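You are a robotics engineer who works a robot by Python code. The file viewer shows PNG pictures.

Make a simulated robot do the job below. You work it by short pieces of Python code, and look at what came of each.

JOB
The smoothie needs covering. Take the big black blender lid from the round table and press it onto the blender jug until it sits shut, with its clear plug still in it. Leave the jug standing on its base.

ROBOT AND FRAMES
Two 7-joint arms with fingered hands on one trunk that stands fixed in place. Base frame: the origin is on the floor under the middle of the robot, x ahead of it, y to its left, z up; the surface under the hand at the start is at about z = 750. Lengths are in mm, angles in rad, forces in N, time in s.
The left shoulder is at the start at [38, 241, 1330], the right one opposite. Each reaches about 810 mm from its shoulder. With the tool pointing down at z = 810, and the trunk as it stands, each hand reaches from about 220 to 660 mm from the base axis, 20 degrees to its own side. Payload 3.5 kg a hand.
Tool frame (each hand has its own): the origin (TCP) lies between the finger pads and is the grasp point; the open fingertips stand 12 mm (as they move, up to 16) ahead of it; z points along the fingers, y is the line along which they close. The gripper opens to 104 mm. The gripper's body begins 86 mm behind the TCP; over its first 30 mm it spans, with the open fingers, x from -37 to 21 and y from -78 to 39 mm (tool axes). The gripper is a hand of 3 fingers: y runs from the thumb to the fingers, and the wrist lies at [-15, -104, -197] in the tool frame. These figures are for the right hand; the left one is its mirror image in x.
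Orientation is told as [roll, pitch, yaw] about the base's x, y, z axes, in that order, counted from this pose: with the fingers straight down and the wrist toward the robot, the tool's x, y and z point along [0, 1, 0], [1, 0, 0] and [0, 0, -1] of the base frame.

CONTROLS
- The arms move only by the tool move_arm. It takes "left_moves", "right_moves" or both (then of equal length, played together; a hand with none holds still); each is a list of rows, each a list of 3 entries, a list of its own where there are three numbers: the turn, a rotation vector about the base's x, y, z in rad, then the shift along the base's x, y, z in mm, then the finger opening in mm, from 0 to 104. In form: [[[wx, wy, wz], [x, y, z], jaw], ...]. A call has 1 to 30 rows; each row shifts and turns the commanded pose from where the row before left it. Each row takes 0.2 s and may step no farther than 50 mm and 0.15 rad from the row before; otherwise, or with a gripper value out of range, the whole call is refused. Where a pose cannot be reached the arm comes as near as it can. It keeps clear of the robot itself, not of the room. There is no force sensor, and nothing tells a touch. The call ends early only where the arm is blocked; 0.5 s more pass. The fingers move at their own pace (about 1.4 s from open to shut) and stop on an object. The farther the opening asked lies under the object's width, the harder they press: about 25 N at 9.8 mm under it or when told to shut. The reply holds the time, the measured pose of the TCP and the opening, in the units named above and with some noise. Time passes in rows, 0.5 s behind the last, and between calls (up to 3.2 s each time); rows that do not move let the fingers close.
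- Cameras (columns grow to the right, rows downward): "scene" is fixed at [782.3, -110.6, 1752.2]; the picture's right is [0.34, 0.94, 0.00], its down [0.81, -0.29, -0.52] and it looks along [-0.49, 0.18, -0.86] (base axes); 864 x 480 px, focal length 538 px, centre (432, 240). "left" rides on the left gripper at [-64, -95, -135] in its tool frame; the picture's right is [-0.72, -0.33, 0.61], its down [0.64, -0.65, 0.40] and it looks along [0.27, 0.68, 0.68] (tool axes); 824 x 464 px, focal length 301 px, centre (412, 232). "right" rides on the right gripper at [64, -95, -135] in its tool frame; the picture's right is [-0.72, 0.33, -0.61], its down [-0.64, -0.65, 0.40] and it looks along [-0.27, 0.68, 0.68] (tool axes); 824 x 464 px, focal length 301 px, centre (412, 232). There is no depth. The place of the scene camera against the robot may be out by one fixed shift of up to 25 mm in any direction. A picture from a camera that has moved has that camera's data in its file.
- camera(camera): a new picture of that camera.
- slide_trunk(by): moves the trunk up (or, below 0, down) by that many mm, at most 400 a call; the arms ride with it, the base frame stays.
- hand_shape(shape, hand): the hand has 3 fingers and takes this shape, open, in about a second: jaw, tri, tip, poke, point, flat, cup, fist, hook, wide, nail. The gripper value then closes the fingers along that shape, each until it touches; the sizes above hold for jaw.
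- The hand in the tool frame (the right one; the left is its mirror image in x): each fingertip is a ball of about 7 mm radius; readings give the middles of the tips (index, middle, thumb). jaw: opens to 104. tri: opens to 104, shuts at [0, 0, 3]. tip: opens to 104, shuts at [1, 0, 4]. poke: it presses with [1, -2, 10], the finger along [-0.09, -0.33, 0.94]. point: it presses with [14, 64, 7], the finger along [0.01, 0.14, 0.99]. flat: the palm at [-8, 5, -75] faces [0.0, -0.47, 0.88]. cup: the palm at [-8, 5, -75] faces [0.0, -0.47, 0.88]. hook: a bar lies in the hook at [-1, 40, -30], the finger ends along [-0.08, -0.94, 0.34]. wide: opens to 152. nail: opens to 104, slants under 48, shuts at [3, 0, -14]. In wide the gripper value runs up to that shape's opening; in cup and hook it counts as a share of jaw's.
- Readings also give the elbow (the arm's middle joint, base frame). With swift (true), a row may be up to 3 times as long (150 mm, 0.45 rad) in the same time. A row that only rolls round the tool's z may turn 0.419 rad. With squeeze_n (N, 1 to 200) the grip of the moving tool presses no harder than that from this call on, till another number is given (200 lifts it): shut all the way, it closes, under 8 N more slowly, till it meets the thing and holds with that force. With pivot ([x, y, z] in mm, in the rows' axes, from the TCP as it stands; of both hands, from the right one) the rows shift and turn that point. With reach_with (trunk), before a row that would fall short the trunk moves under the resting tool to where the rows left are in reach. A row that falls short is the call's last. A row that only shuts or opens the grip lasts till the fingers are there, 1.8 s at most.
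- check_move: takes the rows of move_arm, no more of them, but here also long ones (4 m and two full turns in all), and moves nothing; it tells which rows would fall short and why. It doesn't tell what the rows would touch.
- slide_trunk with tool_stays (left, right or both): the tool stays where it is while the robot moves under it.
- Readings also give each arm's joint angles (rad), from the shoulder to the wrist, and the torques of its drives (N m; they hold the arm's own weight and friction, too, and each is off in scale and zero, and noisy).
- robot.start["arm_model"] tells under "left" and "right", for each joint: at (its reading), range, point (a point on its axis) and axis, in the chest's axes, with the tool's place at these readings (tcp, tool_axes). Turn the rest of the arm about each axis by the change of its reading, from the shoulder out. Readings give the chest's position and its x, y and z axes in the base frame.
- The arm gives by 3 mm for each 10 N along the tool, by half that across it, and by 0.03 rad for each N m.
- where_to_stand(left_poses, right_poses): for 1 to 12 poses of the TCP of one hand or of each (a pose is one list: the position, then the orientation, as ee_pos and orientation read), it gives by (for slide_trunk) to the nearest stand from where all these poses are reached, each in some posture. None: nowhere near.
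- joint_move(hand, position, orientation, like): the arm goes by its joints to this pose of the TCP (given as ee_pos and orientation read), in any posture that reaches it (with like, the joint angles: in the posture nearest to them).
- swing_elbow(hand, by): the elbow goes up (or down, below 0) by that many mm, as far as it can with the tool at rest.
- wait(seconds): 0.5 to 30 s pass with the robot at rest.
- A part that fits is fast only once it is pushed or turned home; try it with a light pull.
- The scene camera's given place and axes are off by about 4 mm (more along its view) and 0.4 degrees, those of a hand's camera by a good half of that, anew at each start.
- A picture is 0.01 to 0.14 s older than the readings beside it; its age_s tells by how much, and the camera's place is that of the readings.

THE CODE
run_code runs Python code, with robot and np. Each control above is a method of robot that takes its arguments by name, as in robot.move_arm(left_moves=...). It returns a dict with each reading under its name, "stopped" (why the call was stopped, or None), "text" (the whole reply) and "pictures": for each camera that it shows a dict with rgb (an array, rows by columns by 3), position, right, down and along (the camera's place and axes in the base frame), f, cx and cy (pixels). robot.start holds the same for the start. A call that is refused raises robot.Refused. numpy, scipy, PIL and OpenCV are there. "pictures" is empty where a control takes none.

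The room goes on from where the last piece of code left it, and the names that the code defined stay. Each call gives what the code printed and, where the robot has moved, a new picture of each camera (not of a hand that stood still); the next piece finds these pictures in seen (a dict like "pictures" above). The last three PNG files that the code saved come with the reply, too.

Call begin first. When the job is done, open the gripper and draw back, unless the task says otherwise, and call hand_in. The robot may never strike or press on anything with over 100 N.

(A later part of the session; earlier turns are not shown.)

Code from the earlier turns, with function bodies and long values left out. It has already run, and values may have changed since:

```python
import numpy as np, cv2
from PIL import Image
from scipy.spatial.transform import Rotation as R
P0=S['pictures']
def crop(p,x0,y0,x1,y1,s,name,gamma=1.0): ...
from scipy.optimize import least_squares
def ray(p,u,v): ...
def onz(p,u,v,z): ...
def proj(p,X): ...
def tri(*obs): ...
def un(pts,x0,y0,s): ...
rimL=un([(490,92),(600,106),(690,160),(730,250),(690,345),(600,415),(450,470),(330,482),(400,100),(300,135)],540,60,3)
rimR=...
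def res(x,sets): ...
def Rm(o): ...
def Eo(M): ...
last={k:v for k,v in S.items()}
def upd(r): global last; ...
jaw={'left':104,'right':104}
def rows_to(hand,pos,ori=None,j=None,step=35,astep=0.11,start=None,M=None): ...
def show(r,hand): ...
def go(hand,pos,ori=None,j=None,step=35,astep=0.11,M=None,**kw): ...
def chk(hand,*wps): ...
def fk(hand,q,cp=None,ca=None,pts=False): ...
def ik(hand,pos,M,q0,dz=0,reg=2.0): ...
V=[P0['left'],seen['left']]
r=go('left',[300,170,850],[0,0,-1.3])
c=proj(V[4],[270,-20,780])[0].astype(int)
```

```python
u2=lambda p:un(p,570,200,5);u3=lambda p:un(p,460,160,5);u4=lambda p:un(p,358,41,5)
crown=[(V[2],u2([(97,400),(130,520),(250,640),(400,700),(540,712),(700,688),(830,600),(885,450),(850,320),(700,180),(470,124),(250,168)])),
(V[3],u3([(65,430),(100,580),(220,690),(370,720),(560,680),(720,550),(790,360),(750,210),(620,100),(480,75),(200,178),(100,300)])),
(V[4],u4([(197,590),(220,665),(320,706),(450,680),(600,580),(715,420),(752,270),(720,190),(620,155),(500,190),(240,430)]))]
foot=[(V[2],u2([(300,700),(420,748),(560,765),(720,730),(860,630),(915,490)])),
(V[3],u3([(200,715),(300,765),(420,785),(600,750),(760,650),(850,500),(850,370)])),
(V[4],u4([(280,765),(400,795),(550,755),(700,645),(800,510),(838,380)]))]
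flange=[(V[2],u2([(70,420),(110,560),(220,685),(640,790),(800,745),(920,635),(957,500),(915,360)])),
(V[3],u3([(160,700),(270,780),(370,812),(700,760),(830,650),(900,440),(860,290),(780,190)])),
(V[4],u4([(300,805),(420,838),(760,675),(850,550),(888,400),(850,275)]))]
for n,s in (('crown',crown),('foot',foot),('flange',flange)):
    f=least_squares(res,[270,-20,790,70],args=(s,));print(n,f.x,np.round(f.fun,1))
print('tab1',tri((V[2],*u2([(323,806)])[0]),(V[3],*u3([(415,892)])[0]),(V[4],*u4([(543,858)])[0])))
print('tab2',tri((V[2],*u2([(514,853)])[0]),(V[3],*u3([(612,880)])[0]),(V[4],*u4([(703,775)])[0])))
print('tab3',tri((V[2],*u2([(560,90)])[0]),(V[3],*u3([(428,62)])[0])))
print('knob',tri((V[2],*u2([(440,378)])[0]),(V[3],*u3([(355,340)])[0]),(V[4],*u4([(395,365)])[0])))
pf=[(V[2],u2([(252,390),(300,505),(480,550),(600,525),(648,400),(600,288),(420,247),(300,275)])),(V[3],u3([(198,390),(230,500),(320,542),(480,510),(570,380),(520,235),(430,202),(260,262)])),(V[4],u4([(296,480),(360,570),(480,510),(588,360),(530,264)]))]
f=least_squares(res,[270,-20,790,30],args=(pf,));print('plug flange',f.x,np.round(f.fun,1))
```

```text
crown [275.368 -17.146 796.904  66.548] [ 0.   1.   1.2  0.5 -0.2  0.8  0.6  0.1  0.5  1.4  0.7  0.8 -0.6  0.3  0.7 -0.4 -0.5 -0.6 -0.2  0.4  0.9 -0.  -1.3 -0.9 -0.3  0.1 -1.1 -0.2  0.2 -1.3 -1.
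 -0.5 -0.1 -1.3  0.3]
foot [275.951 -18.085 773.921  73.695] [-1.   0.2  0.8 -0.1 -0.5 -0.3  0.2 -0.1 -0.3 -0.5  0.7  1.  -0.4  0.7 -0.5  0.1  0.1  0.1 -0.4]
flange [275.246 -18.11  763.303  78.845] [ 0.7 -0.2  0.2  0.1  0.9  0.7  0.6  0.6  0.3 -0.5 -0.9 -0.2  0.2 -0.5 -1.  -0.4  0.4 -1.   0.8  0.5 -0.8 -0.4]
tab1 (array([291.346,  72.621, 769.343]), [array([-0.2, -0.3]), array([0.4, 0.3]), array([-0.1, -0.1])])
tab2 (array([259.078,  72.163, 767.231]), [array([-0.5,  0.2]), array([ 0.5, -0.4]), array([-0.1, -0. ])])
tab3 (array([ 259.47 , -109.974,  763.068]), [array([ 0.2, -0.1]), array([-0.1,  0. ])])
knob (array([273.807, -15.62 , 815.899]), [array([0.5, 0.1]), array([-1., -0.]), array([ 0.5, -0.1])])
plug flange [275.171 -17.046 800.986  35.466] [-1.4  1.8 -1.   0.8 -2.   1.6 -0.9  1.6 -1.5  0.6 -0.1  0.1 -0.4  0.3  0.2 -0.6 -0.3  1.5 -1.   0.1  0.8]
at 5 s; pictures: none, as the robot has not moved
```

```python
r=go('left',[285,60,900],[0,0,-1.5])
r=upd(robot.hand_shape(shape='wide',hand='left'));print(r['text']);jaw['left']=152
r=go('left',[275.5,-17.7,880],[0,0,-1.571],j=152)
print(r['left_fingertips'])
for w in (140,130,152):
    r=upd(robot.move_arm(left_moves=[[[0,0,0],[0,0,0],w]]));print(w,r['left_width'],r['left_fingertips'],r['left_ee_pos'])
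crop(V[1],400,10,660,270,4,'a.png',0.8)
crop(V[2],210,0,490,260,4,'b.png',0.8)
```

```text
None | left [285.0, 59.4, 902.0] [0.003, 0.004, -1.497] w 103.7 elb [245.2, 418.2, 1199.5] q [1.091, 0.728, -1.817, 2.046, 0.935, -0.62, -0.035] chest [17.3, 0.9, 1331.2]
t: 7.6
left_ee_pos: [284.9, 59.4, 901.8]
left_orientation: [0.001, 0.002, -1.497]
left_width: 150.3
left_shape: wide
left_fingertips: [[-6.4, 82.1, -13.1], [10.6, 81.2, -12.1], [-0.9, -82.2, -14.5]]
left_joint angles: [1.091, 0.73, -1.817, 2.046, 0.935, -0.616, -0.037]
left_joint torques: [9.17, 1.86, 5.65, 4.1, -0.03, 0.67, 0.07]
left_elbow: [246.4, 421.9, 1203.2]
right_ee_pos: [485.7, -218.3, 1275.6]
right_orientation: [-0.001, -0.001, 0.0]
right_width: 103.7
right_shape: jaw
right_fingertips: [[6.8, 57.6, 2.6], [-11.1, 59.1, 4.1], [-0.1, -58.5, 2.2]]
right_joint angles: [1.491, 0.782, -0.894, 1.955, -2.037, 1.819, -2.213]
right_joint torques: [12.31, 0.62, 4.92, 0.24, -0.44, -0.42, 0.11]
right_elbow: [268.7, -434.8, 1317.9]
trunk travel left (down, up): [-425.0, 329.0]
chest position: [17.4, 0.8, 1331.2]
chest axes: [[0.9988, 0.0, -0.0495], [0.0, 1.0, 0.0], [0.0495, 0.0, 0.9988]]
None | left [275.5, -18.7, 878.5] [-0.006, 0.0, -1.57] w 151.5 elb [269.6, 348.8, 1166.2] q [1.023, 0.464, -1.796, 1.876, 0.895, -0.661, -0.003] chest [17.3, 0.8, 1331.3]
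[[-6.3, 83.2, -14.0], [11.0, 82.6, -13.0], [-0.2, -84.0, -15.1]]
140 142.1 [[-6.4, 71.2, -7.1], [11.6, 74.9, -8.4], [-0.6, -72.7, -7.5]] [275.1, -18.7, 878.5]
130 130.8 [[-6.2, 70.8, -6.2], [10.8, 72.9, -3.9], [-0.1, -72.6, -5.6]] [275.1, -18.7, 878.5]
152 151.6 [[-6.9, 82.2, -14.1], [10.8, 83.1, -13.0], [-0.6, -82.7, -15.0]] [275.1, -18.8, 878.6]
at 12 s; pictures: scene, left, a.png, b.png
```

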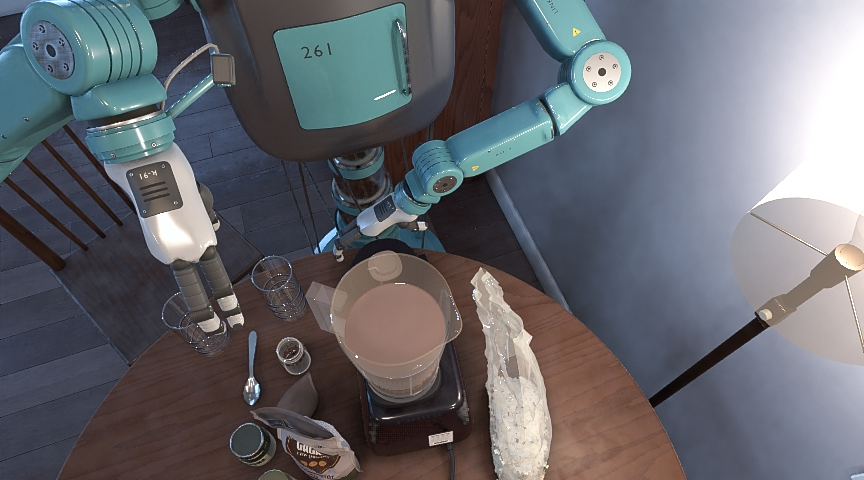

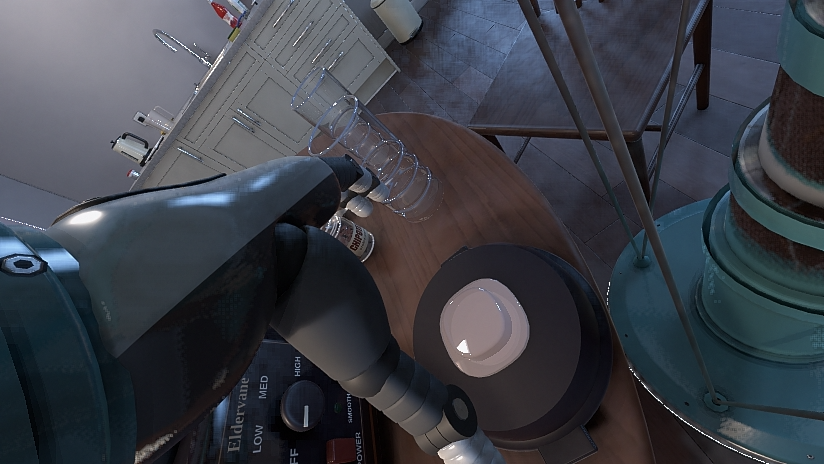

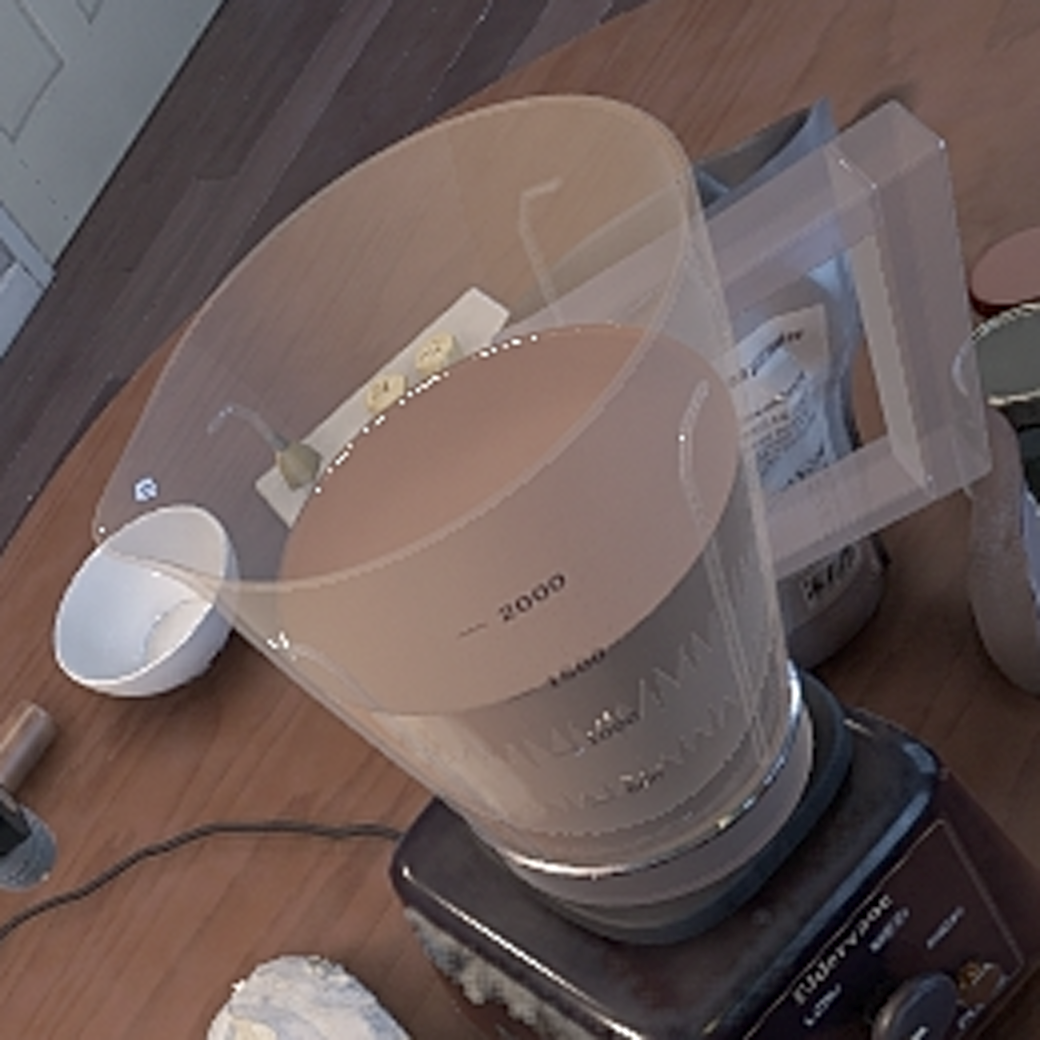

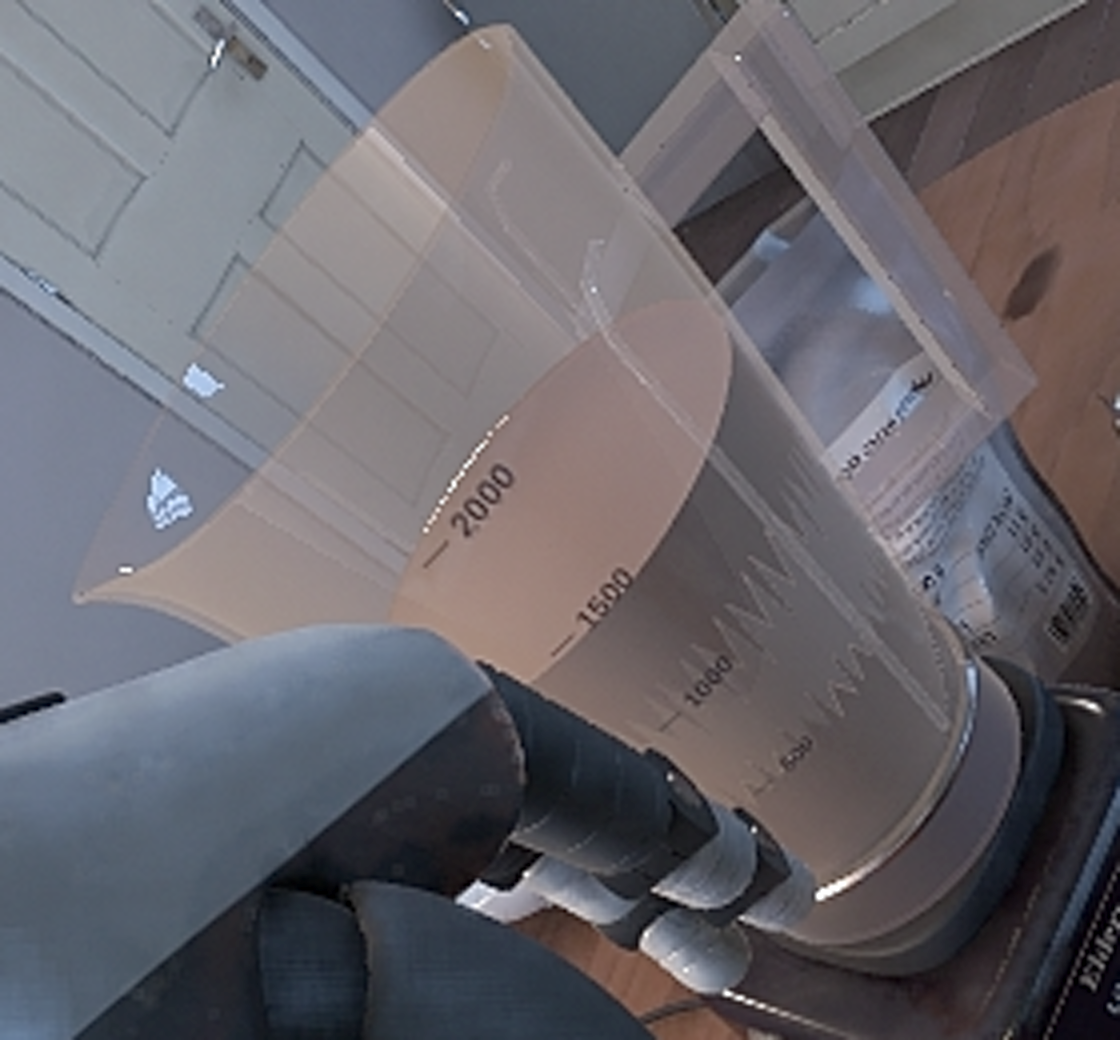

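```python
V.append(seen['left'])
def circ(c,r,z,n=120): 
    a=np.linspace(0,2*np.pi,n);return np.stack([c[0]+r*np.cos(a),c[1]+r*np.sin(a),np.full(n,z)],1)
def over(p,x0,y0,x1,y1,s,name,curves=[],gamma=0.6):
    im=cv2.resize(p['rgb'][y0:y1,x0:x1],None,fx=s,fy=s,interpolation=cv2.INTER_CUBIC)
    im=np.ascontiguousarray((255*(im/255.)**gamma).astype(np.uint8))
    cols=[(255,0,0),(0,255,0),(0,128,255),(255,255,0),(255,0,255),(0,255,255)]
    for i,c in enumerate(curves):
        for u,v in proj(p,c):
            cv2.circle(im,(int(round((u-x0+.5)*s-.5)),int(round((v-y0+.5)*s-.5))),1,cols[i%6],-1)
    Image.fromarray(im).save(name)
LC=np.array([275.5,-17.7])
over(V[5],390,220,640,464,4,'a.png',[circ(LC,66.5,797),circ(LC,73.7,774),circ(LC,78.8,763.3)])
crop(seen['scene'],310,150,470,290,7,'b.png',0.7)
rim1=un([(590,95),(660,125),(692,190),(685,260),(640,360),(560,460),(450,535),(340,580),(480,107),(370,158),(290,215)],400,10,4)
rim2=un([(500,24),(440,60),(370,130),(300,215),(510,70),(470,180),(400,300),(320,405)],210,0,4)
for sets in ([(P0['left'],rimL),(V[1],rim1),(V[2],rim2)],[(P0['left'],rimL),(V[1],rim1),(P0['right'],rimR)]):
    f=least_squares(res,[519,-58,1162,72],args=(sets,));print(f.x,np.round(f.fun,1))
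print(tri((P0['left'],*un([(80,340)],540,60,3)[0]),(V[1],*un([(95,535)],400,10,4)[0]),(V[2],*un([(76,598)],210,0,4)[0])))
```

```text
[ 522.092  -61.471 1155.032   72.699] [ 0.8  1.4  1.   1.6  1.4  0.2 -0.3  1.1  0.8 -1.5  1.6  1.1  0.7  0.5  1.2  3.   1.9  1.5  2.1  1.5  1.6 -1.4 -1.6 -2.8 -3.5 -5.1 -3.9 -2.1 -2.9]
[ 520.661  -58.109 1158.427   72.931] [ 1.3  2.2  1.7  2.1  1.3 -0.5 -1.8 -1.1  1.  -2.   1.3  1.5  1.6  1.5  2.1  3.5  1.8  0.7  0.7 -0.8 -1.5 -1.   1.5  1.4 -2.3 -3.4 -4.1 -2.8 -2.5 -2.2 -1.
 -0.1]
(array([ 576.341,    9.282, 1156.36 ]), [array([-1.2,  0.1]), array([-0.3,  1.7]), array([ 0.9, -2.9])])
at 12 s; pictures: a.png, b.png
```

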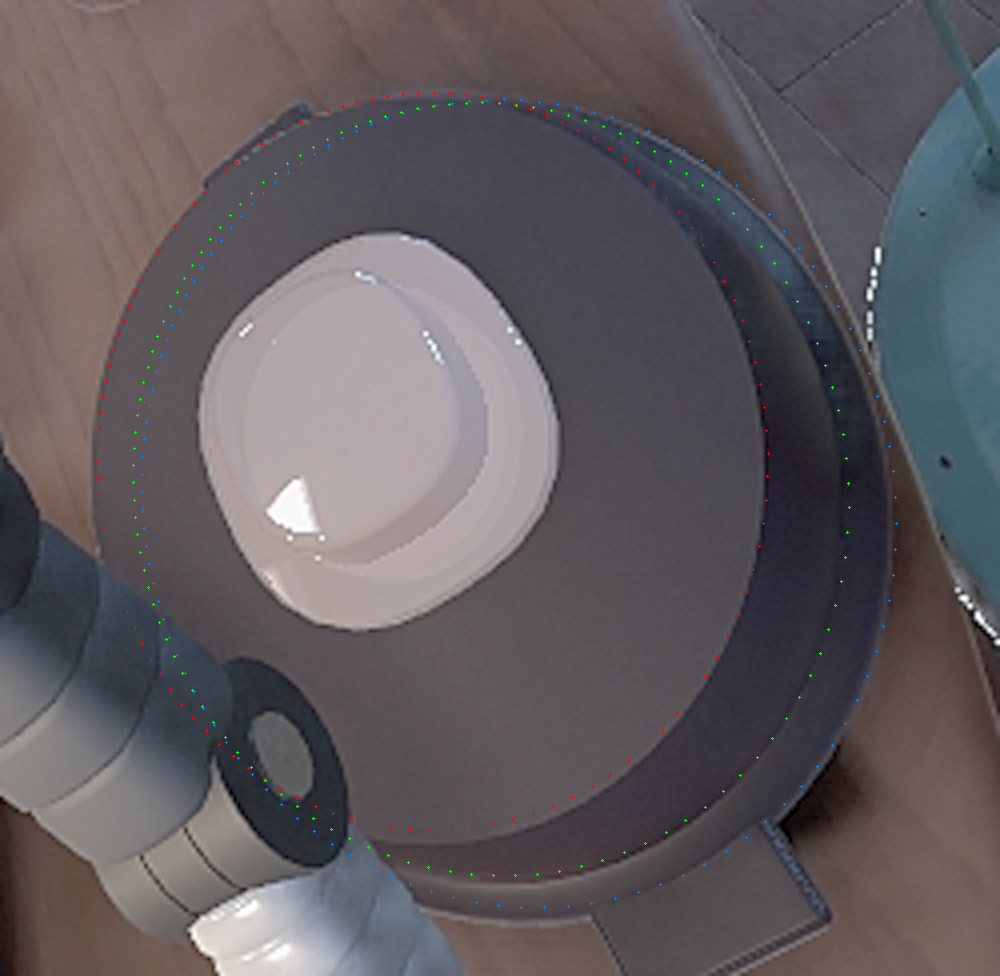

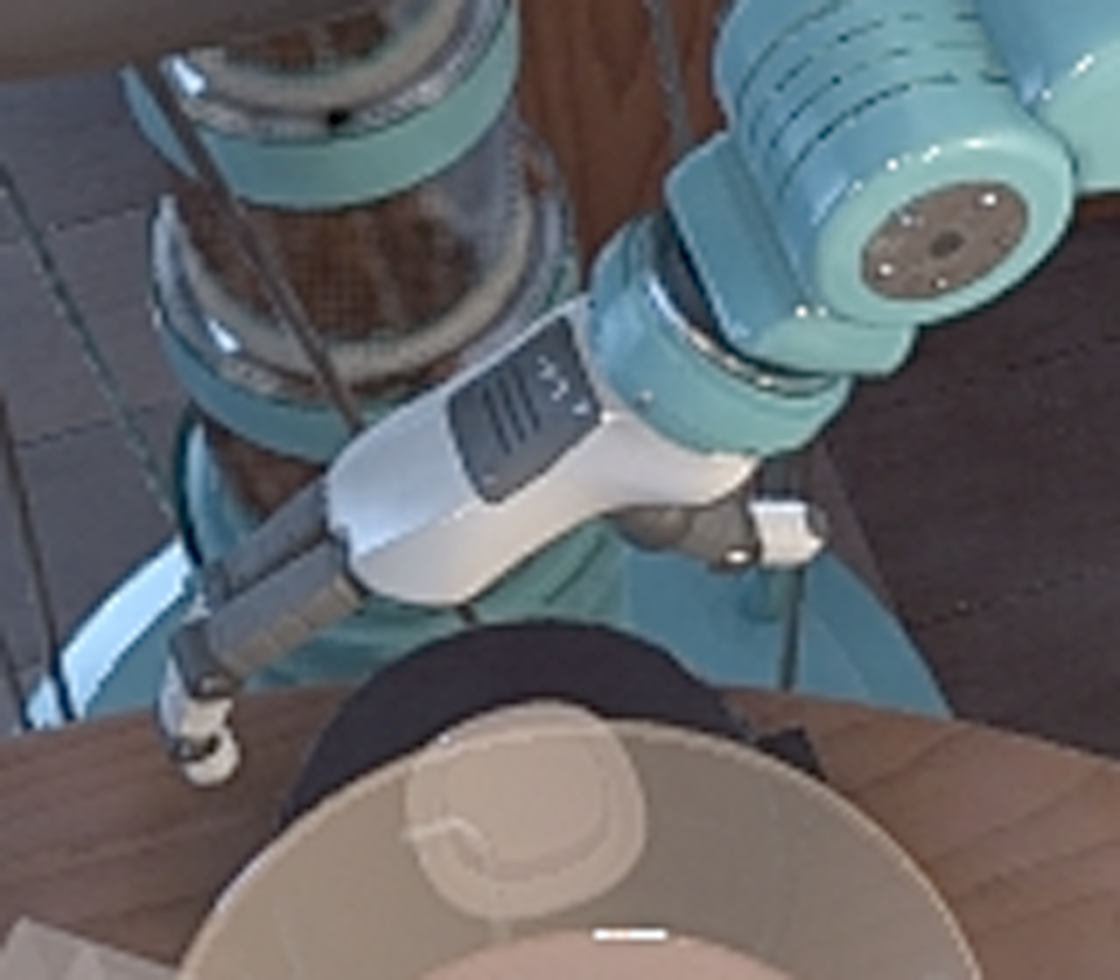

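```python
camL=dict(position=np.array([-64,-95,-135.]),right=np.array([-0.72,-0.33,0.61]),down=np.array([0.64,-0.65,0.40]),along=np.array([0.27,0.68,0.68]),f=301.1,cx=412,cy=232)
def onx(p,u,v,x):
    o,d=ray(p,u,v);return o+d*(x-o[0])/d[0]
for x in (-8,-10,-12):
    print(x,'wide joint',onx(camL,461,410,x),'jaw joint',onx(camL,465,376,x))
print(proj(camL,[[0,-83,-15],[0,-59,1.5],[0,-77,-10],[-6.5,83,-14],[11,83,-13]]))
crop(V[5],250,130,550,464,3,'a.png',0.6)
crop(V[4],250,130,550,464,3,'b.png',0.6)
```

```text
-8 wide joint [ -8.    -69.483 -27.915] jaw joint [ -8.    -56.235 -13.032]
-10 wide joint [-10.    -70.394 -31.739] jaw joint [-10.    -57.619 -17.388]
-12 wide joint [-12.    -71.305 -35.563] jaw joint [-12.    -59.004 -21.744]
[[477.148 460.3  ]
 [468.616 393.446]
 [475.706 440.393]
 [375.774 190.036]
 [360.548 206.623]]
at 12 s; pictures: a.png, b.png
```

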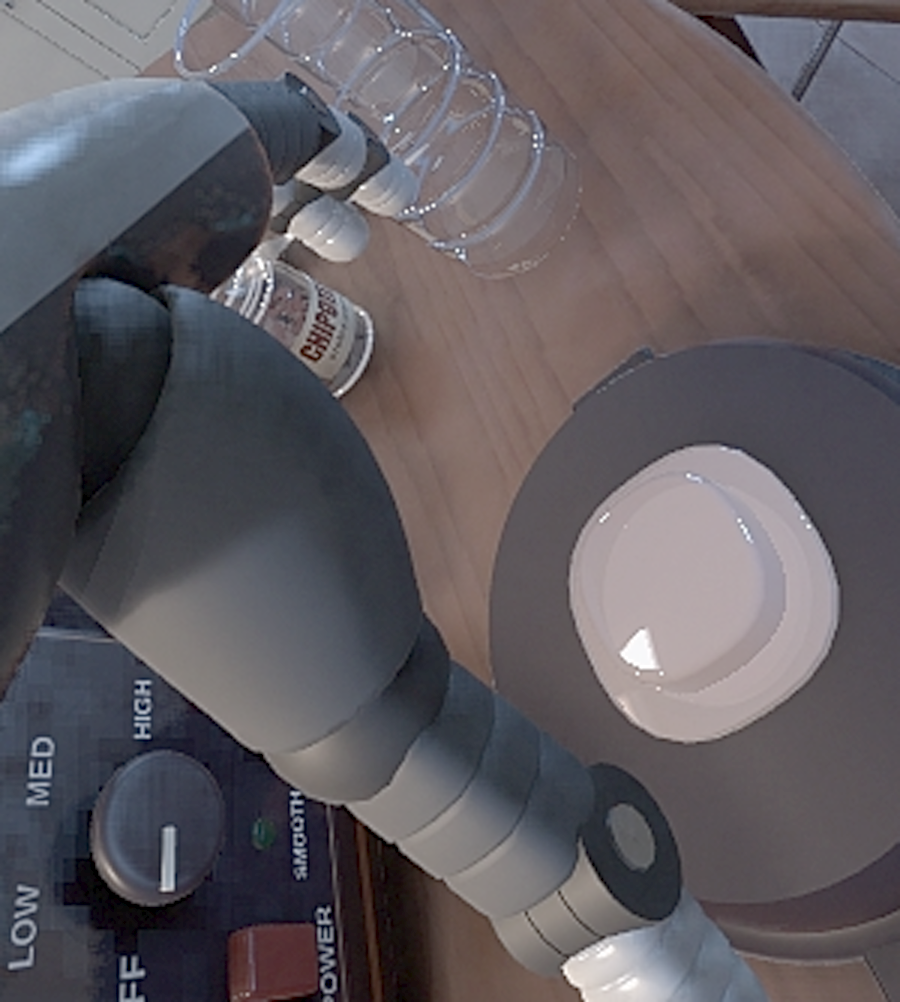

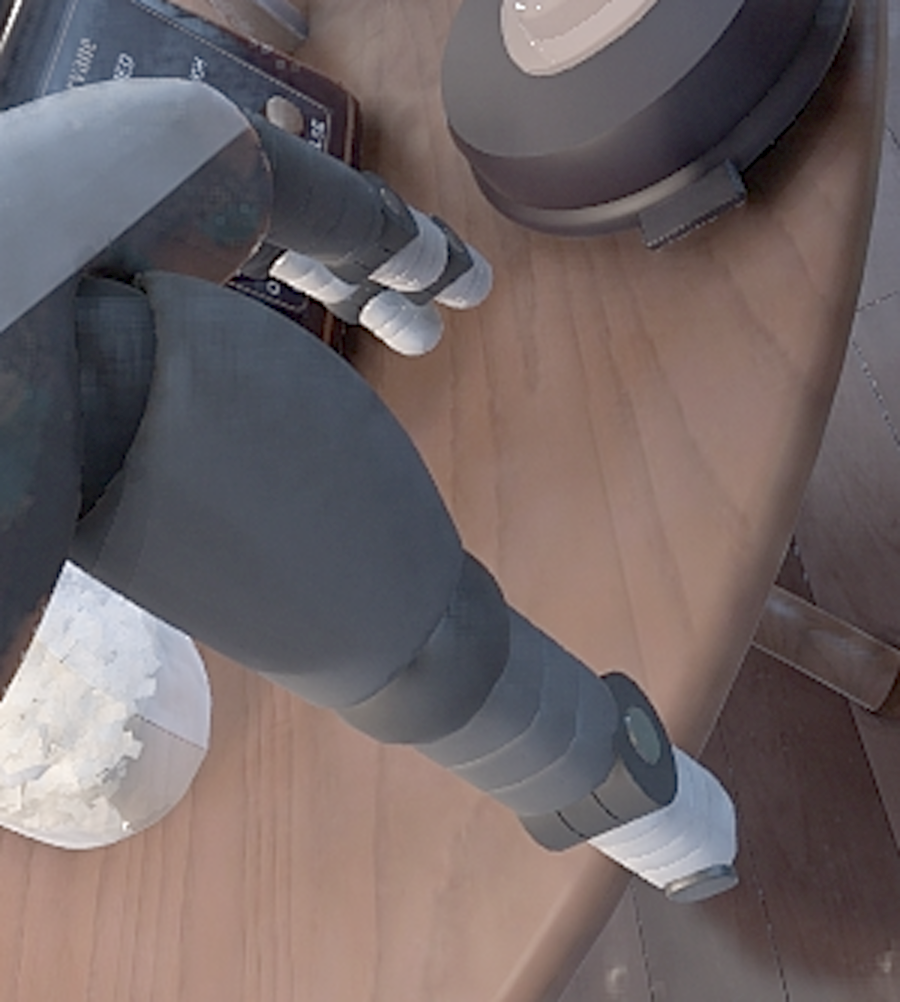

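```python
r=go('left',[275.5,-15,815],[0,0,-1.571],step=20)
V.append(robot.camera(camera='left')['pictures']['left'])
over(V[-1],330,130,630,464,3,'a.png',[circ(LC,66.5,797),circ(LC,73.7,774),circ(LC,78.8,763.3)])
print(r['left_joint torques'])
r=go('left',[275.5,-15,792],[0,0,-1.571],step=10)
V.append(robot.camera(camera='left')['pictures']['left'])
over(V[-1],330,130,630,464,3,'b.png',[circ(LC,66.5,797),circ(LC,73.7,774),circ(LC,78.8,763.3)])
print(r['left_joint torques'],r['left_fingertips'])
```

```text
None | left [274.5, -13.7, 814.5] [0.003, -0.002, -1.57] w 151.6 elb [258.0, 337.2, 1143.1] q [0.939, 0.41, -1.862, 1.67, 0.881, -0.508, -0.089] chest [17.3, -0.4, 1330.9]
[9.19, 0.09, 5.83, 4.28, 0.04, 0.63, 0.13]
None | left [277.9, -17.2, 792.7] [-0.007, 0.001, -1.569] w 151.6 elb [257.3, 325.1, 1136.0] q [0.923, 0.368, -1.892, 1.567, 0.935, -0.447, -0.145] chest [17.2, -0.4, 1330.9]
[9.35, -0.54, 5.35, 3.49, -0.01, 0.74, 0.05] [[-6.9, 82.2, -14.1], [10.8, 83.1, -13.0], [-0.1, -84.6, -14.1]]
at 14 s; pictures: scene, left, a.png, b.png
```

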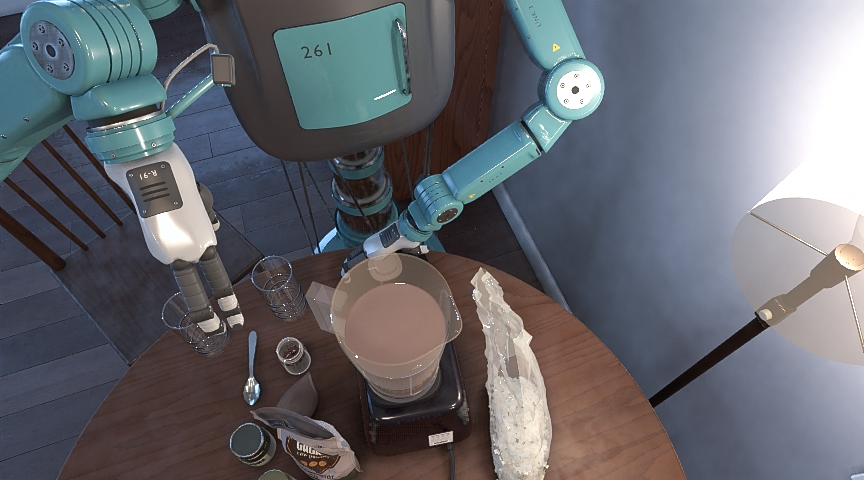

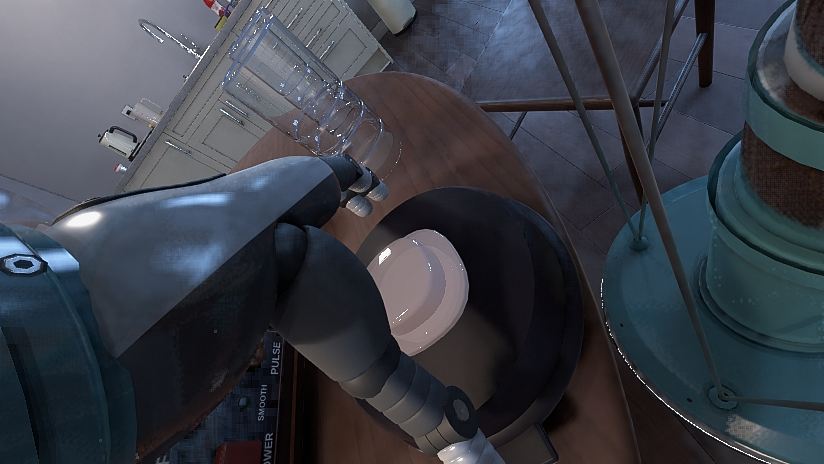

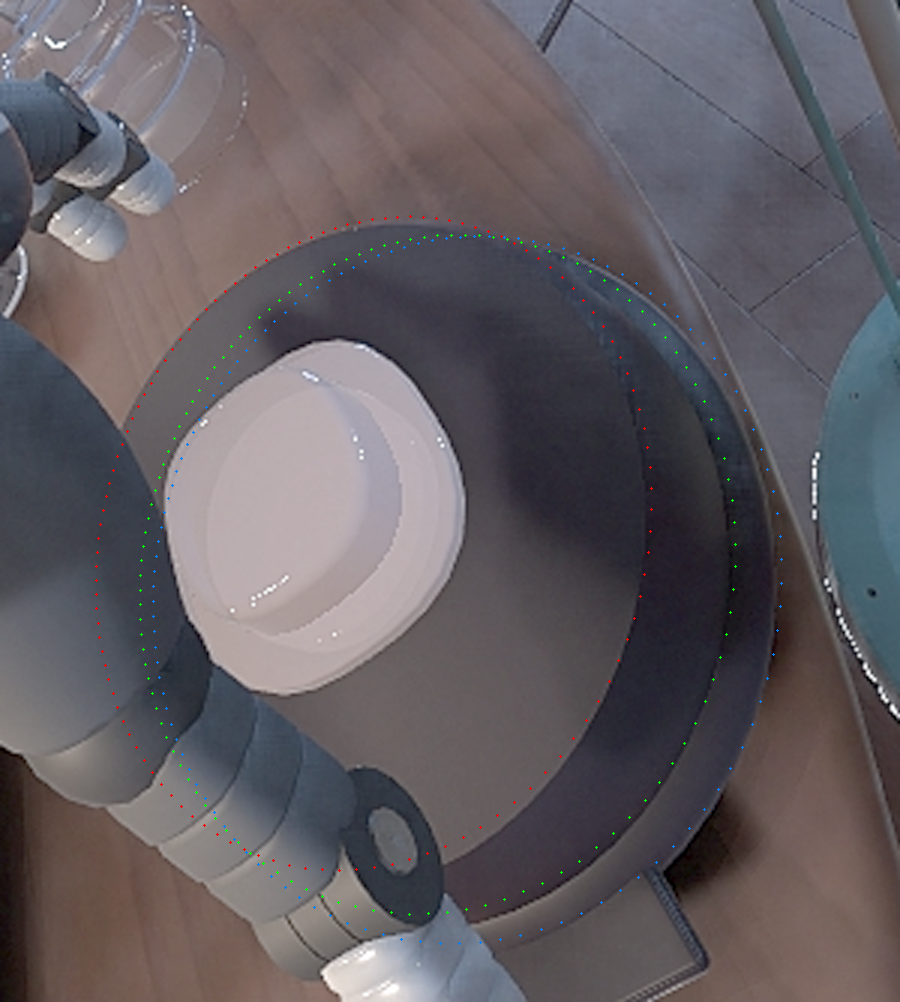

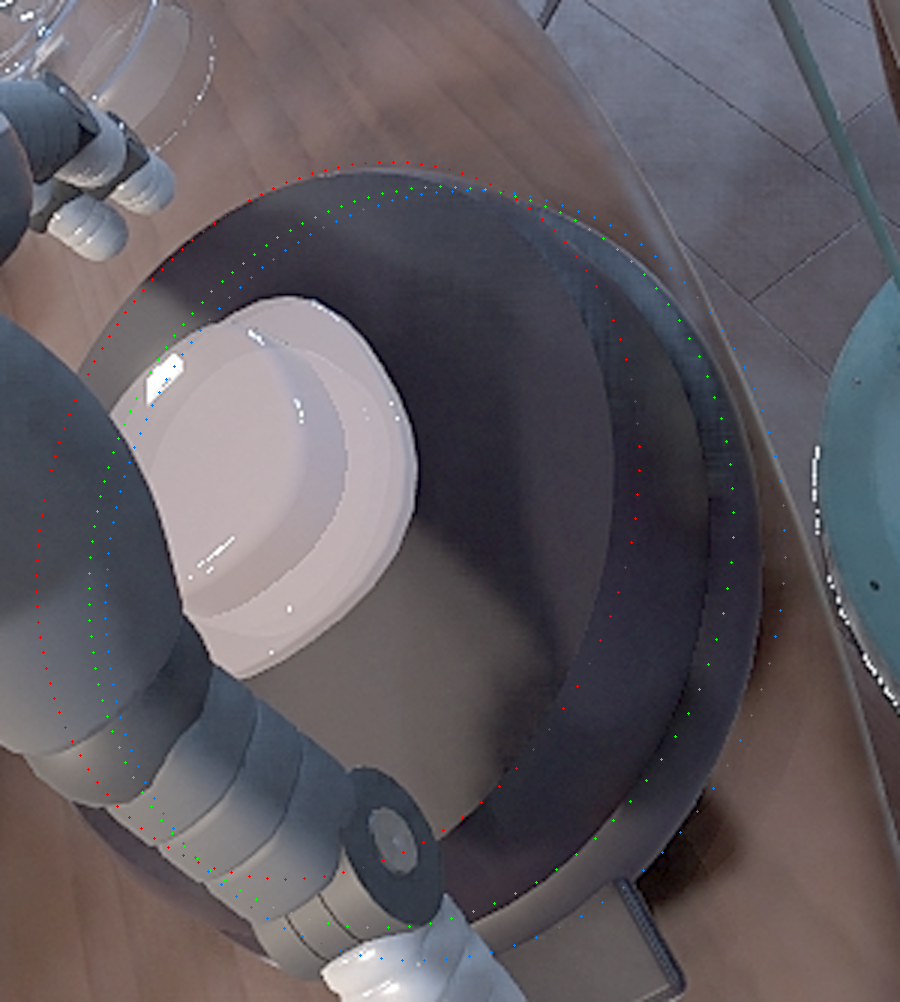

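```python
def tocam(p,r,hand):
    M=Rm(r[hand+'_orientation']);t=np.array(r[hand+'_ee_pos'])
    q=dict(p);q['position']=M.T@(p['position']-t)
    for k in('right','down','along'):q[k]=M.T@p[k]
    return q
cT=tocam(V[-1],last,'left');print({k:cT[k] for k in('position','right','down','along')})
def fitlid(p,sets,x0,tilt=False):
    # sets: (pts, r, dz) ; tool frame, z down
    def f(x):
        n=R.from_rotvec([x[3],x[4],0]).apply([0,0,1.]) if tilt else np.array([0,0,1.])
        out=[]
        for pts,rad,dz in sets:
            c=x[:3]+n*dz
            for u,v in pts:
                o,d=ray(p,u,v);X=o+d*((c-o)@n)/(d@n);out.append(np.linalg.norm(X-c)-rad)
        return np.array(out)
    s=least_squares(f,x0);return s.x,np.round(s.fun,1)
ub=lambda p:un(p,330,130,3)
cr=ub([(85,370),(150,283),(250,203),(370,170),(560,250),(605,380),(612,480),(585,630),(520,755),(450,830)])
fl=ub([(680,305),(740,420),(762,560),(745,700),(700,800),(650,865),(520,942)])
print(fitlid(cT,[(cr,66.5,0),(fl,78.8,33.6)],[0,0,-4]))
cr0=ub([(125,425),(200,318),(300,245),(400,225),(590,310),(635,420),(645,540),(600,700),(520,805),(450,858)])
fl0=ub([(690,335),(750,440),(775,570),(760,700),(710,815),(670,860),(520,940)])
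print(fitlid(cT,[(cr0,66.5,0),(fl0,78.8,33.6)],[0,0,18]))
for i in range(4):
    r=upd(robot.wait(seconds=0.5));print(r['left_ee_pos'],r['left_orientation'],fk('left',r['left_joint angles'])[0])
```

```text
{'position': array([ -64.483,  -95.851, -136.156]), 'right': array([-0.719, -0.324,  0.615]), 'down': array([ 0.641, -0.653,  0.404]), 'along': array([0.27 , 0.685, 0.677])}
(array([ 0.948,  0.398, -4.462]), array([ 0.2, -0.7,  0.1,  0.4,  1.9, -0.5, -0.9, -0.5,  0.1,  0.6, -0.2, -0.8, -0.7,  0.3,  0.6,  0.7, -0.6]))
(array([ 2.971,  1.757, 16.892]), array([ 0.7, -0.5, -0. , -0.7,  1.2, -0.1, -0.2, -0.1, -0. ,  0.5,  0.5, -0.3, -0.5, -0.2,  0.6,  0.3, -0.9]))
[277.9, -17.3, 792.7] [-0.007, 0.001, -1.569] [276.459 -16.974 792.48 ]
[277.9, -17.2, 792.6] [-0.007, 0.001, -1.569] [276.512 -16.974 792.509]
[277.9, -17.1, 792.6] [-0.007, 0.001, -1.569] [276.512 -16.974 792.509]
[277.9, -17.1, 792.6] [-0.007, 0.001, -1.569] [276.512 -16.974 792.509]
at 16 s; pictures: scene
```

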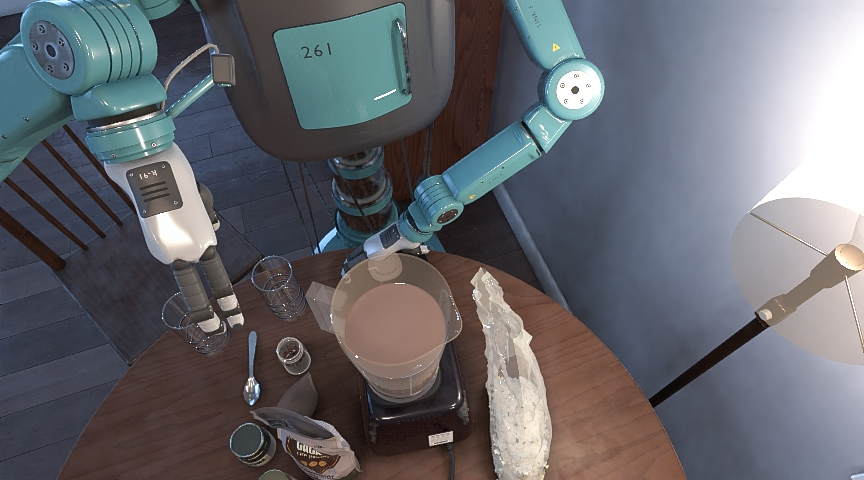

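```python
def rel(hand,d,w=(0,0,0),n=1,j=None,**kw):
    if j is not None: jaw[hand]=j
    rows=[[(np.array(w,float)/n).tolist(),(np.array(d,float)/n).tolist(),float(jaw[hand])]]*n
    r=upd(robot.move_arm(**{hand+'_moves':rows},**kw));show(r,hand);print('   tips',r[hand+'_fingertips'],'tau',r[hand+'_joint torques']);return r
r=rel('left',[0,1.5,-12.5],n=3)
V.append(robot.camera(camera='left')['pictures']['left'])
crop(V[-1],330,130,630,464,3,'a.png',0.6)
r=rel('left',[0,0,0],j=110,squeeze_n=15)
r=rel('left',[0,0,0],n=3)
V.append(robot.camera(camera='left')['pictures']['left'])
crop(V[-1],330,130,630,464,3,'b.png',0.6)
```

```text
None | left [276.4, -15.0, 780.4] [-0.007, 0.003, -1.569] w 151.6 elb [253.4, 317.6, 1131.2] q [0.911, 0.354, -1.909, 1.52, 0.955, -0.412, -0.175] chest [17.2, -0.3, 1330.9]
   tips [[-6.9, 82.2, -14.1], [10.8, 83.1, -13.0], [-0.1, -84.6, -14.1]] tau [9.14, -0.47, 5.22, 3.88, 0.05, 0.79, 0.06]
None | left [276.6, -17.3, 782.4] [-0.002, -0.003, -1.572] w 140.5 elb [253.4, 317.6, 1131.2] q [0.909, 0.354, -1.904, 1.527, 0.946, -0.417, -0.168] chest [17.1, -0.8, 1330.9]
   tips [[-5.7, 74.9, -8.2], [10.7, 75.6, -7.4], [0.5, -76.6, -9.7]] tau [9.54, 2.08, 4.25, 2.85, -0.11, -0.19, -0.02]
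None | left [276.3, -17.7, 782.9] [-0.002, -0.005, -1.568] w 136.9 elb [253.0, 322.2, 1132.6] q [0.906, 0.356, -1.899, 1.529, 0.939, -0.417, -0.164] chest [17.1, -0.7, 1330.9]
   tips [[-5.6, 73.7, -8.5], [10.3, 75.6, -6.9], [-0.9, -74.8, -6.5]] tau [8.06, 2.29, 3.24, 2.23, -0.12, -0.35, -0.05]
at 19 s; pictures: scene, left, a.png, b.png
```

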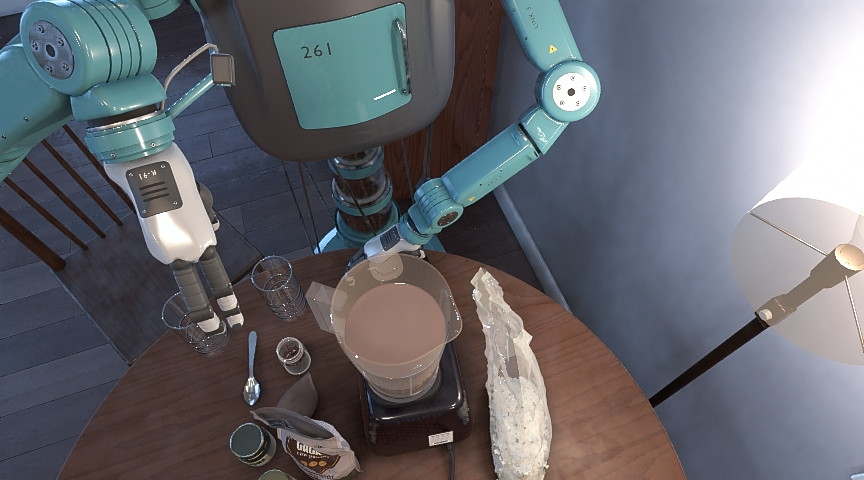

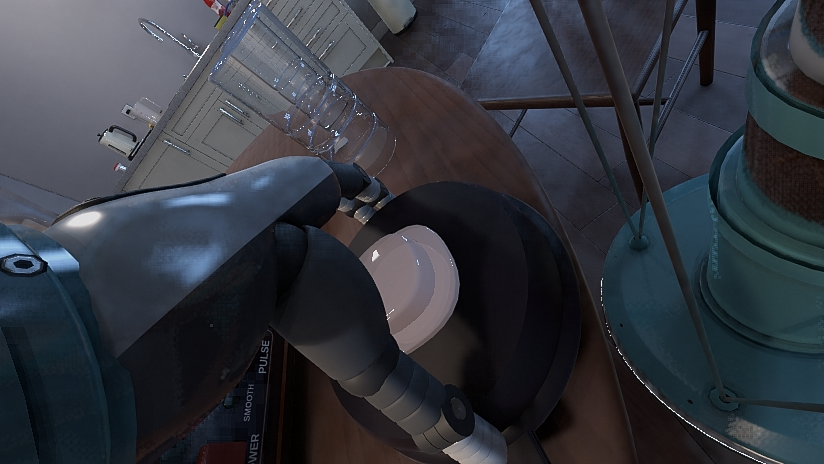

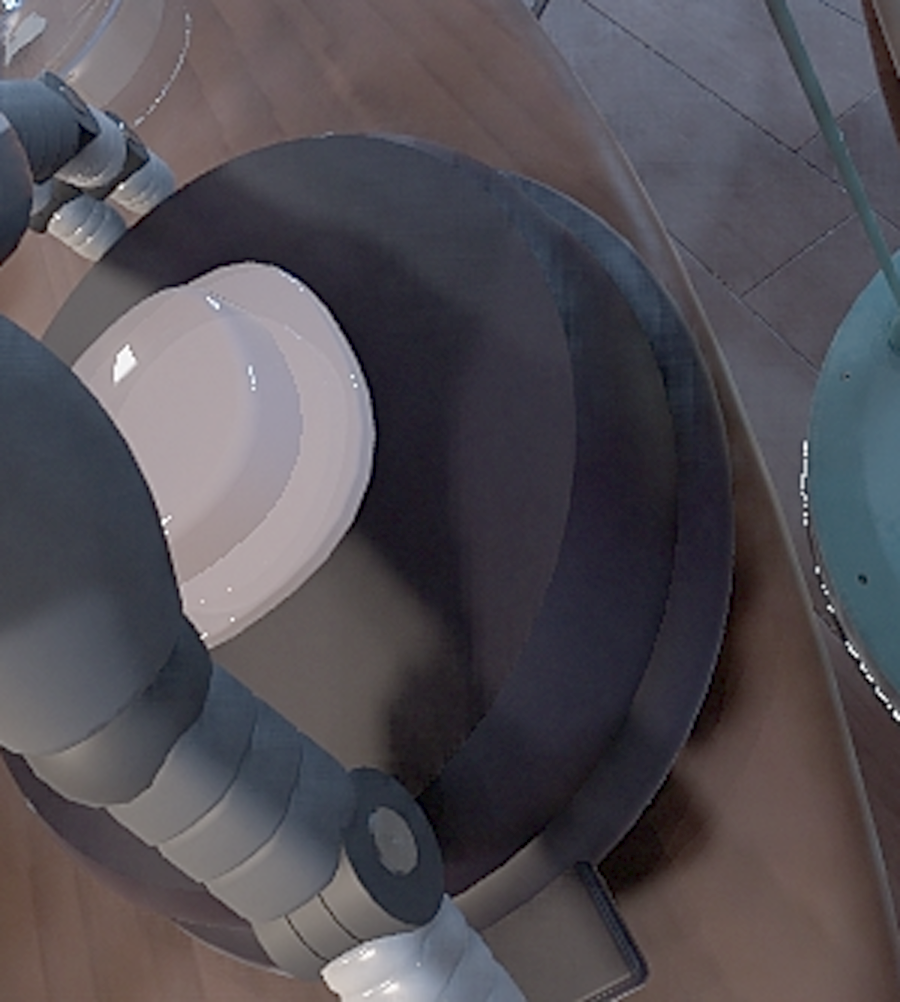

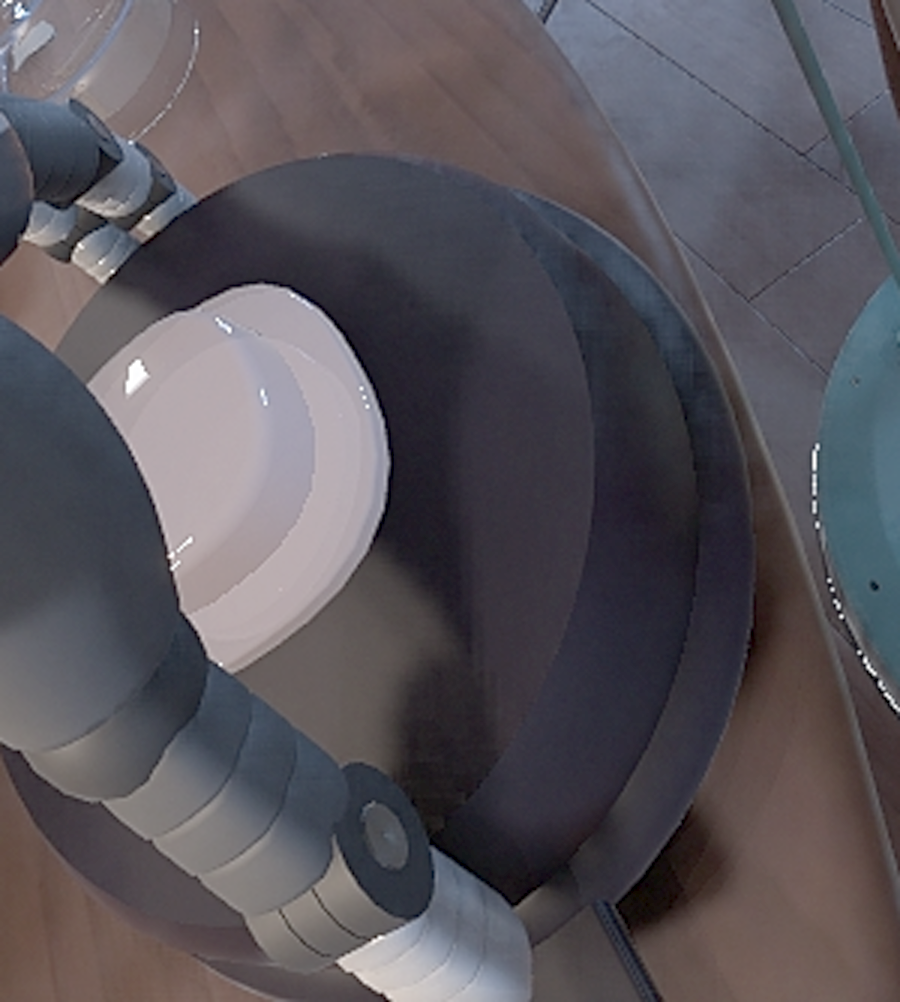

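```python
r=rel('left',[0,0,18],n=5)
V.append(robot.camera(camera='left')['pictures']['left'])
crop(V[-1],330,130,630,464,3,'a.png',0.6)
r=upd(robot.wait(seconds=2));show(r,'left')
V.append(robot.camera(camera='left')['pictures']['left'])
crop(V[-1],330,130,630,464,3,'b.png',0.6)
```

```text
None | left [276.5, -16.0, 800.6] [-0.001, 0.005, -1.569] w 126.5 elb [256.5, 327.3, 1138.8] q [0.929, 0.38, -1.876, 1.604, 0.915, -0.48, -0.126] chest [17.1, -0.8, 1330.9]
   tips [[-6.4, 65.8, -2.3], [10.8, 67.2, -2.4], [0.7, -63.6, -2.0]] tau [9.05, 2.12, 3.87, 1.94, -0.3, -0.31, 0.04]
None | left [277.4, -18.2, 803.8] [0.0, 0.013, -1.569] w 112.2 elb [257.3, 327.4, 1137.2] q [0.932, 0.377, -1.869, 1.611, 0.906, -0.499, -0.112] chest [16.6, -0.3, 1330.7]
at 22 s; pictures: scene, left, a.png, b.png
```

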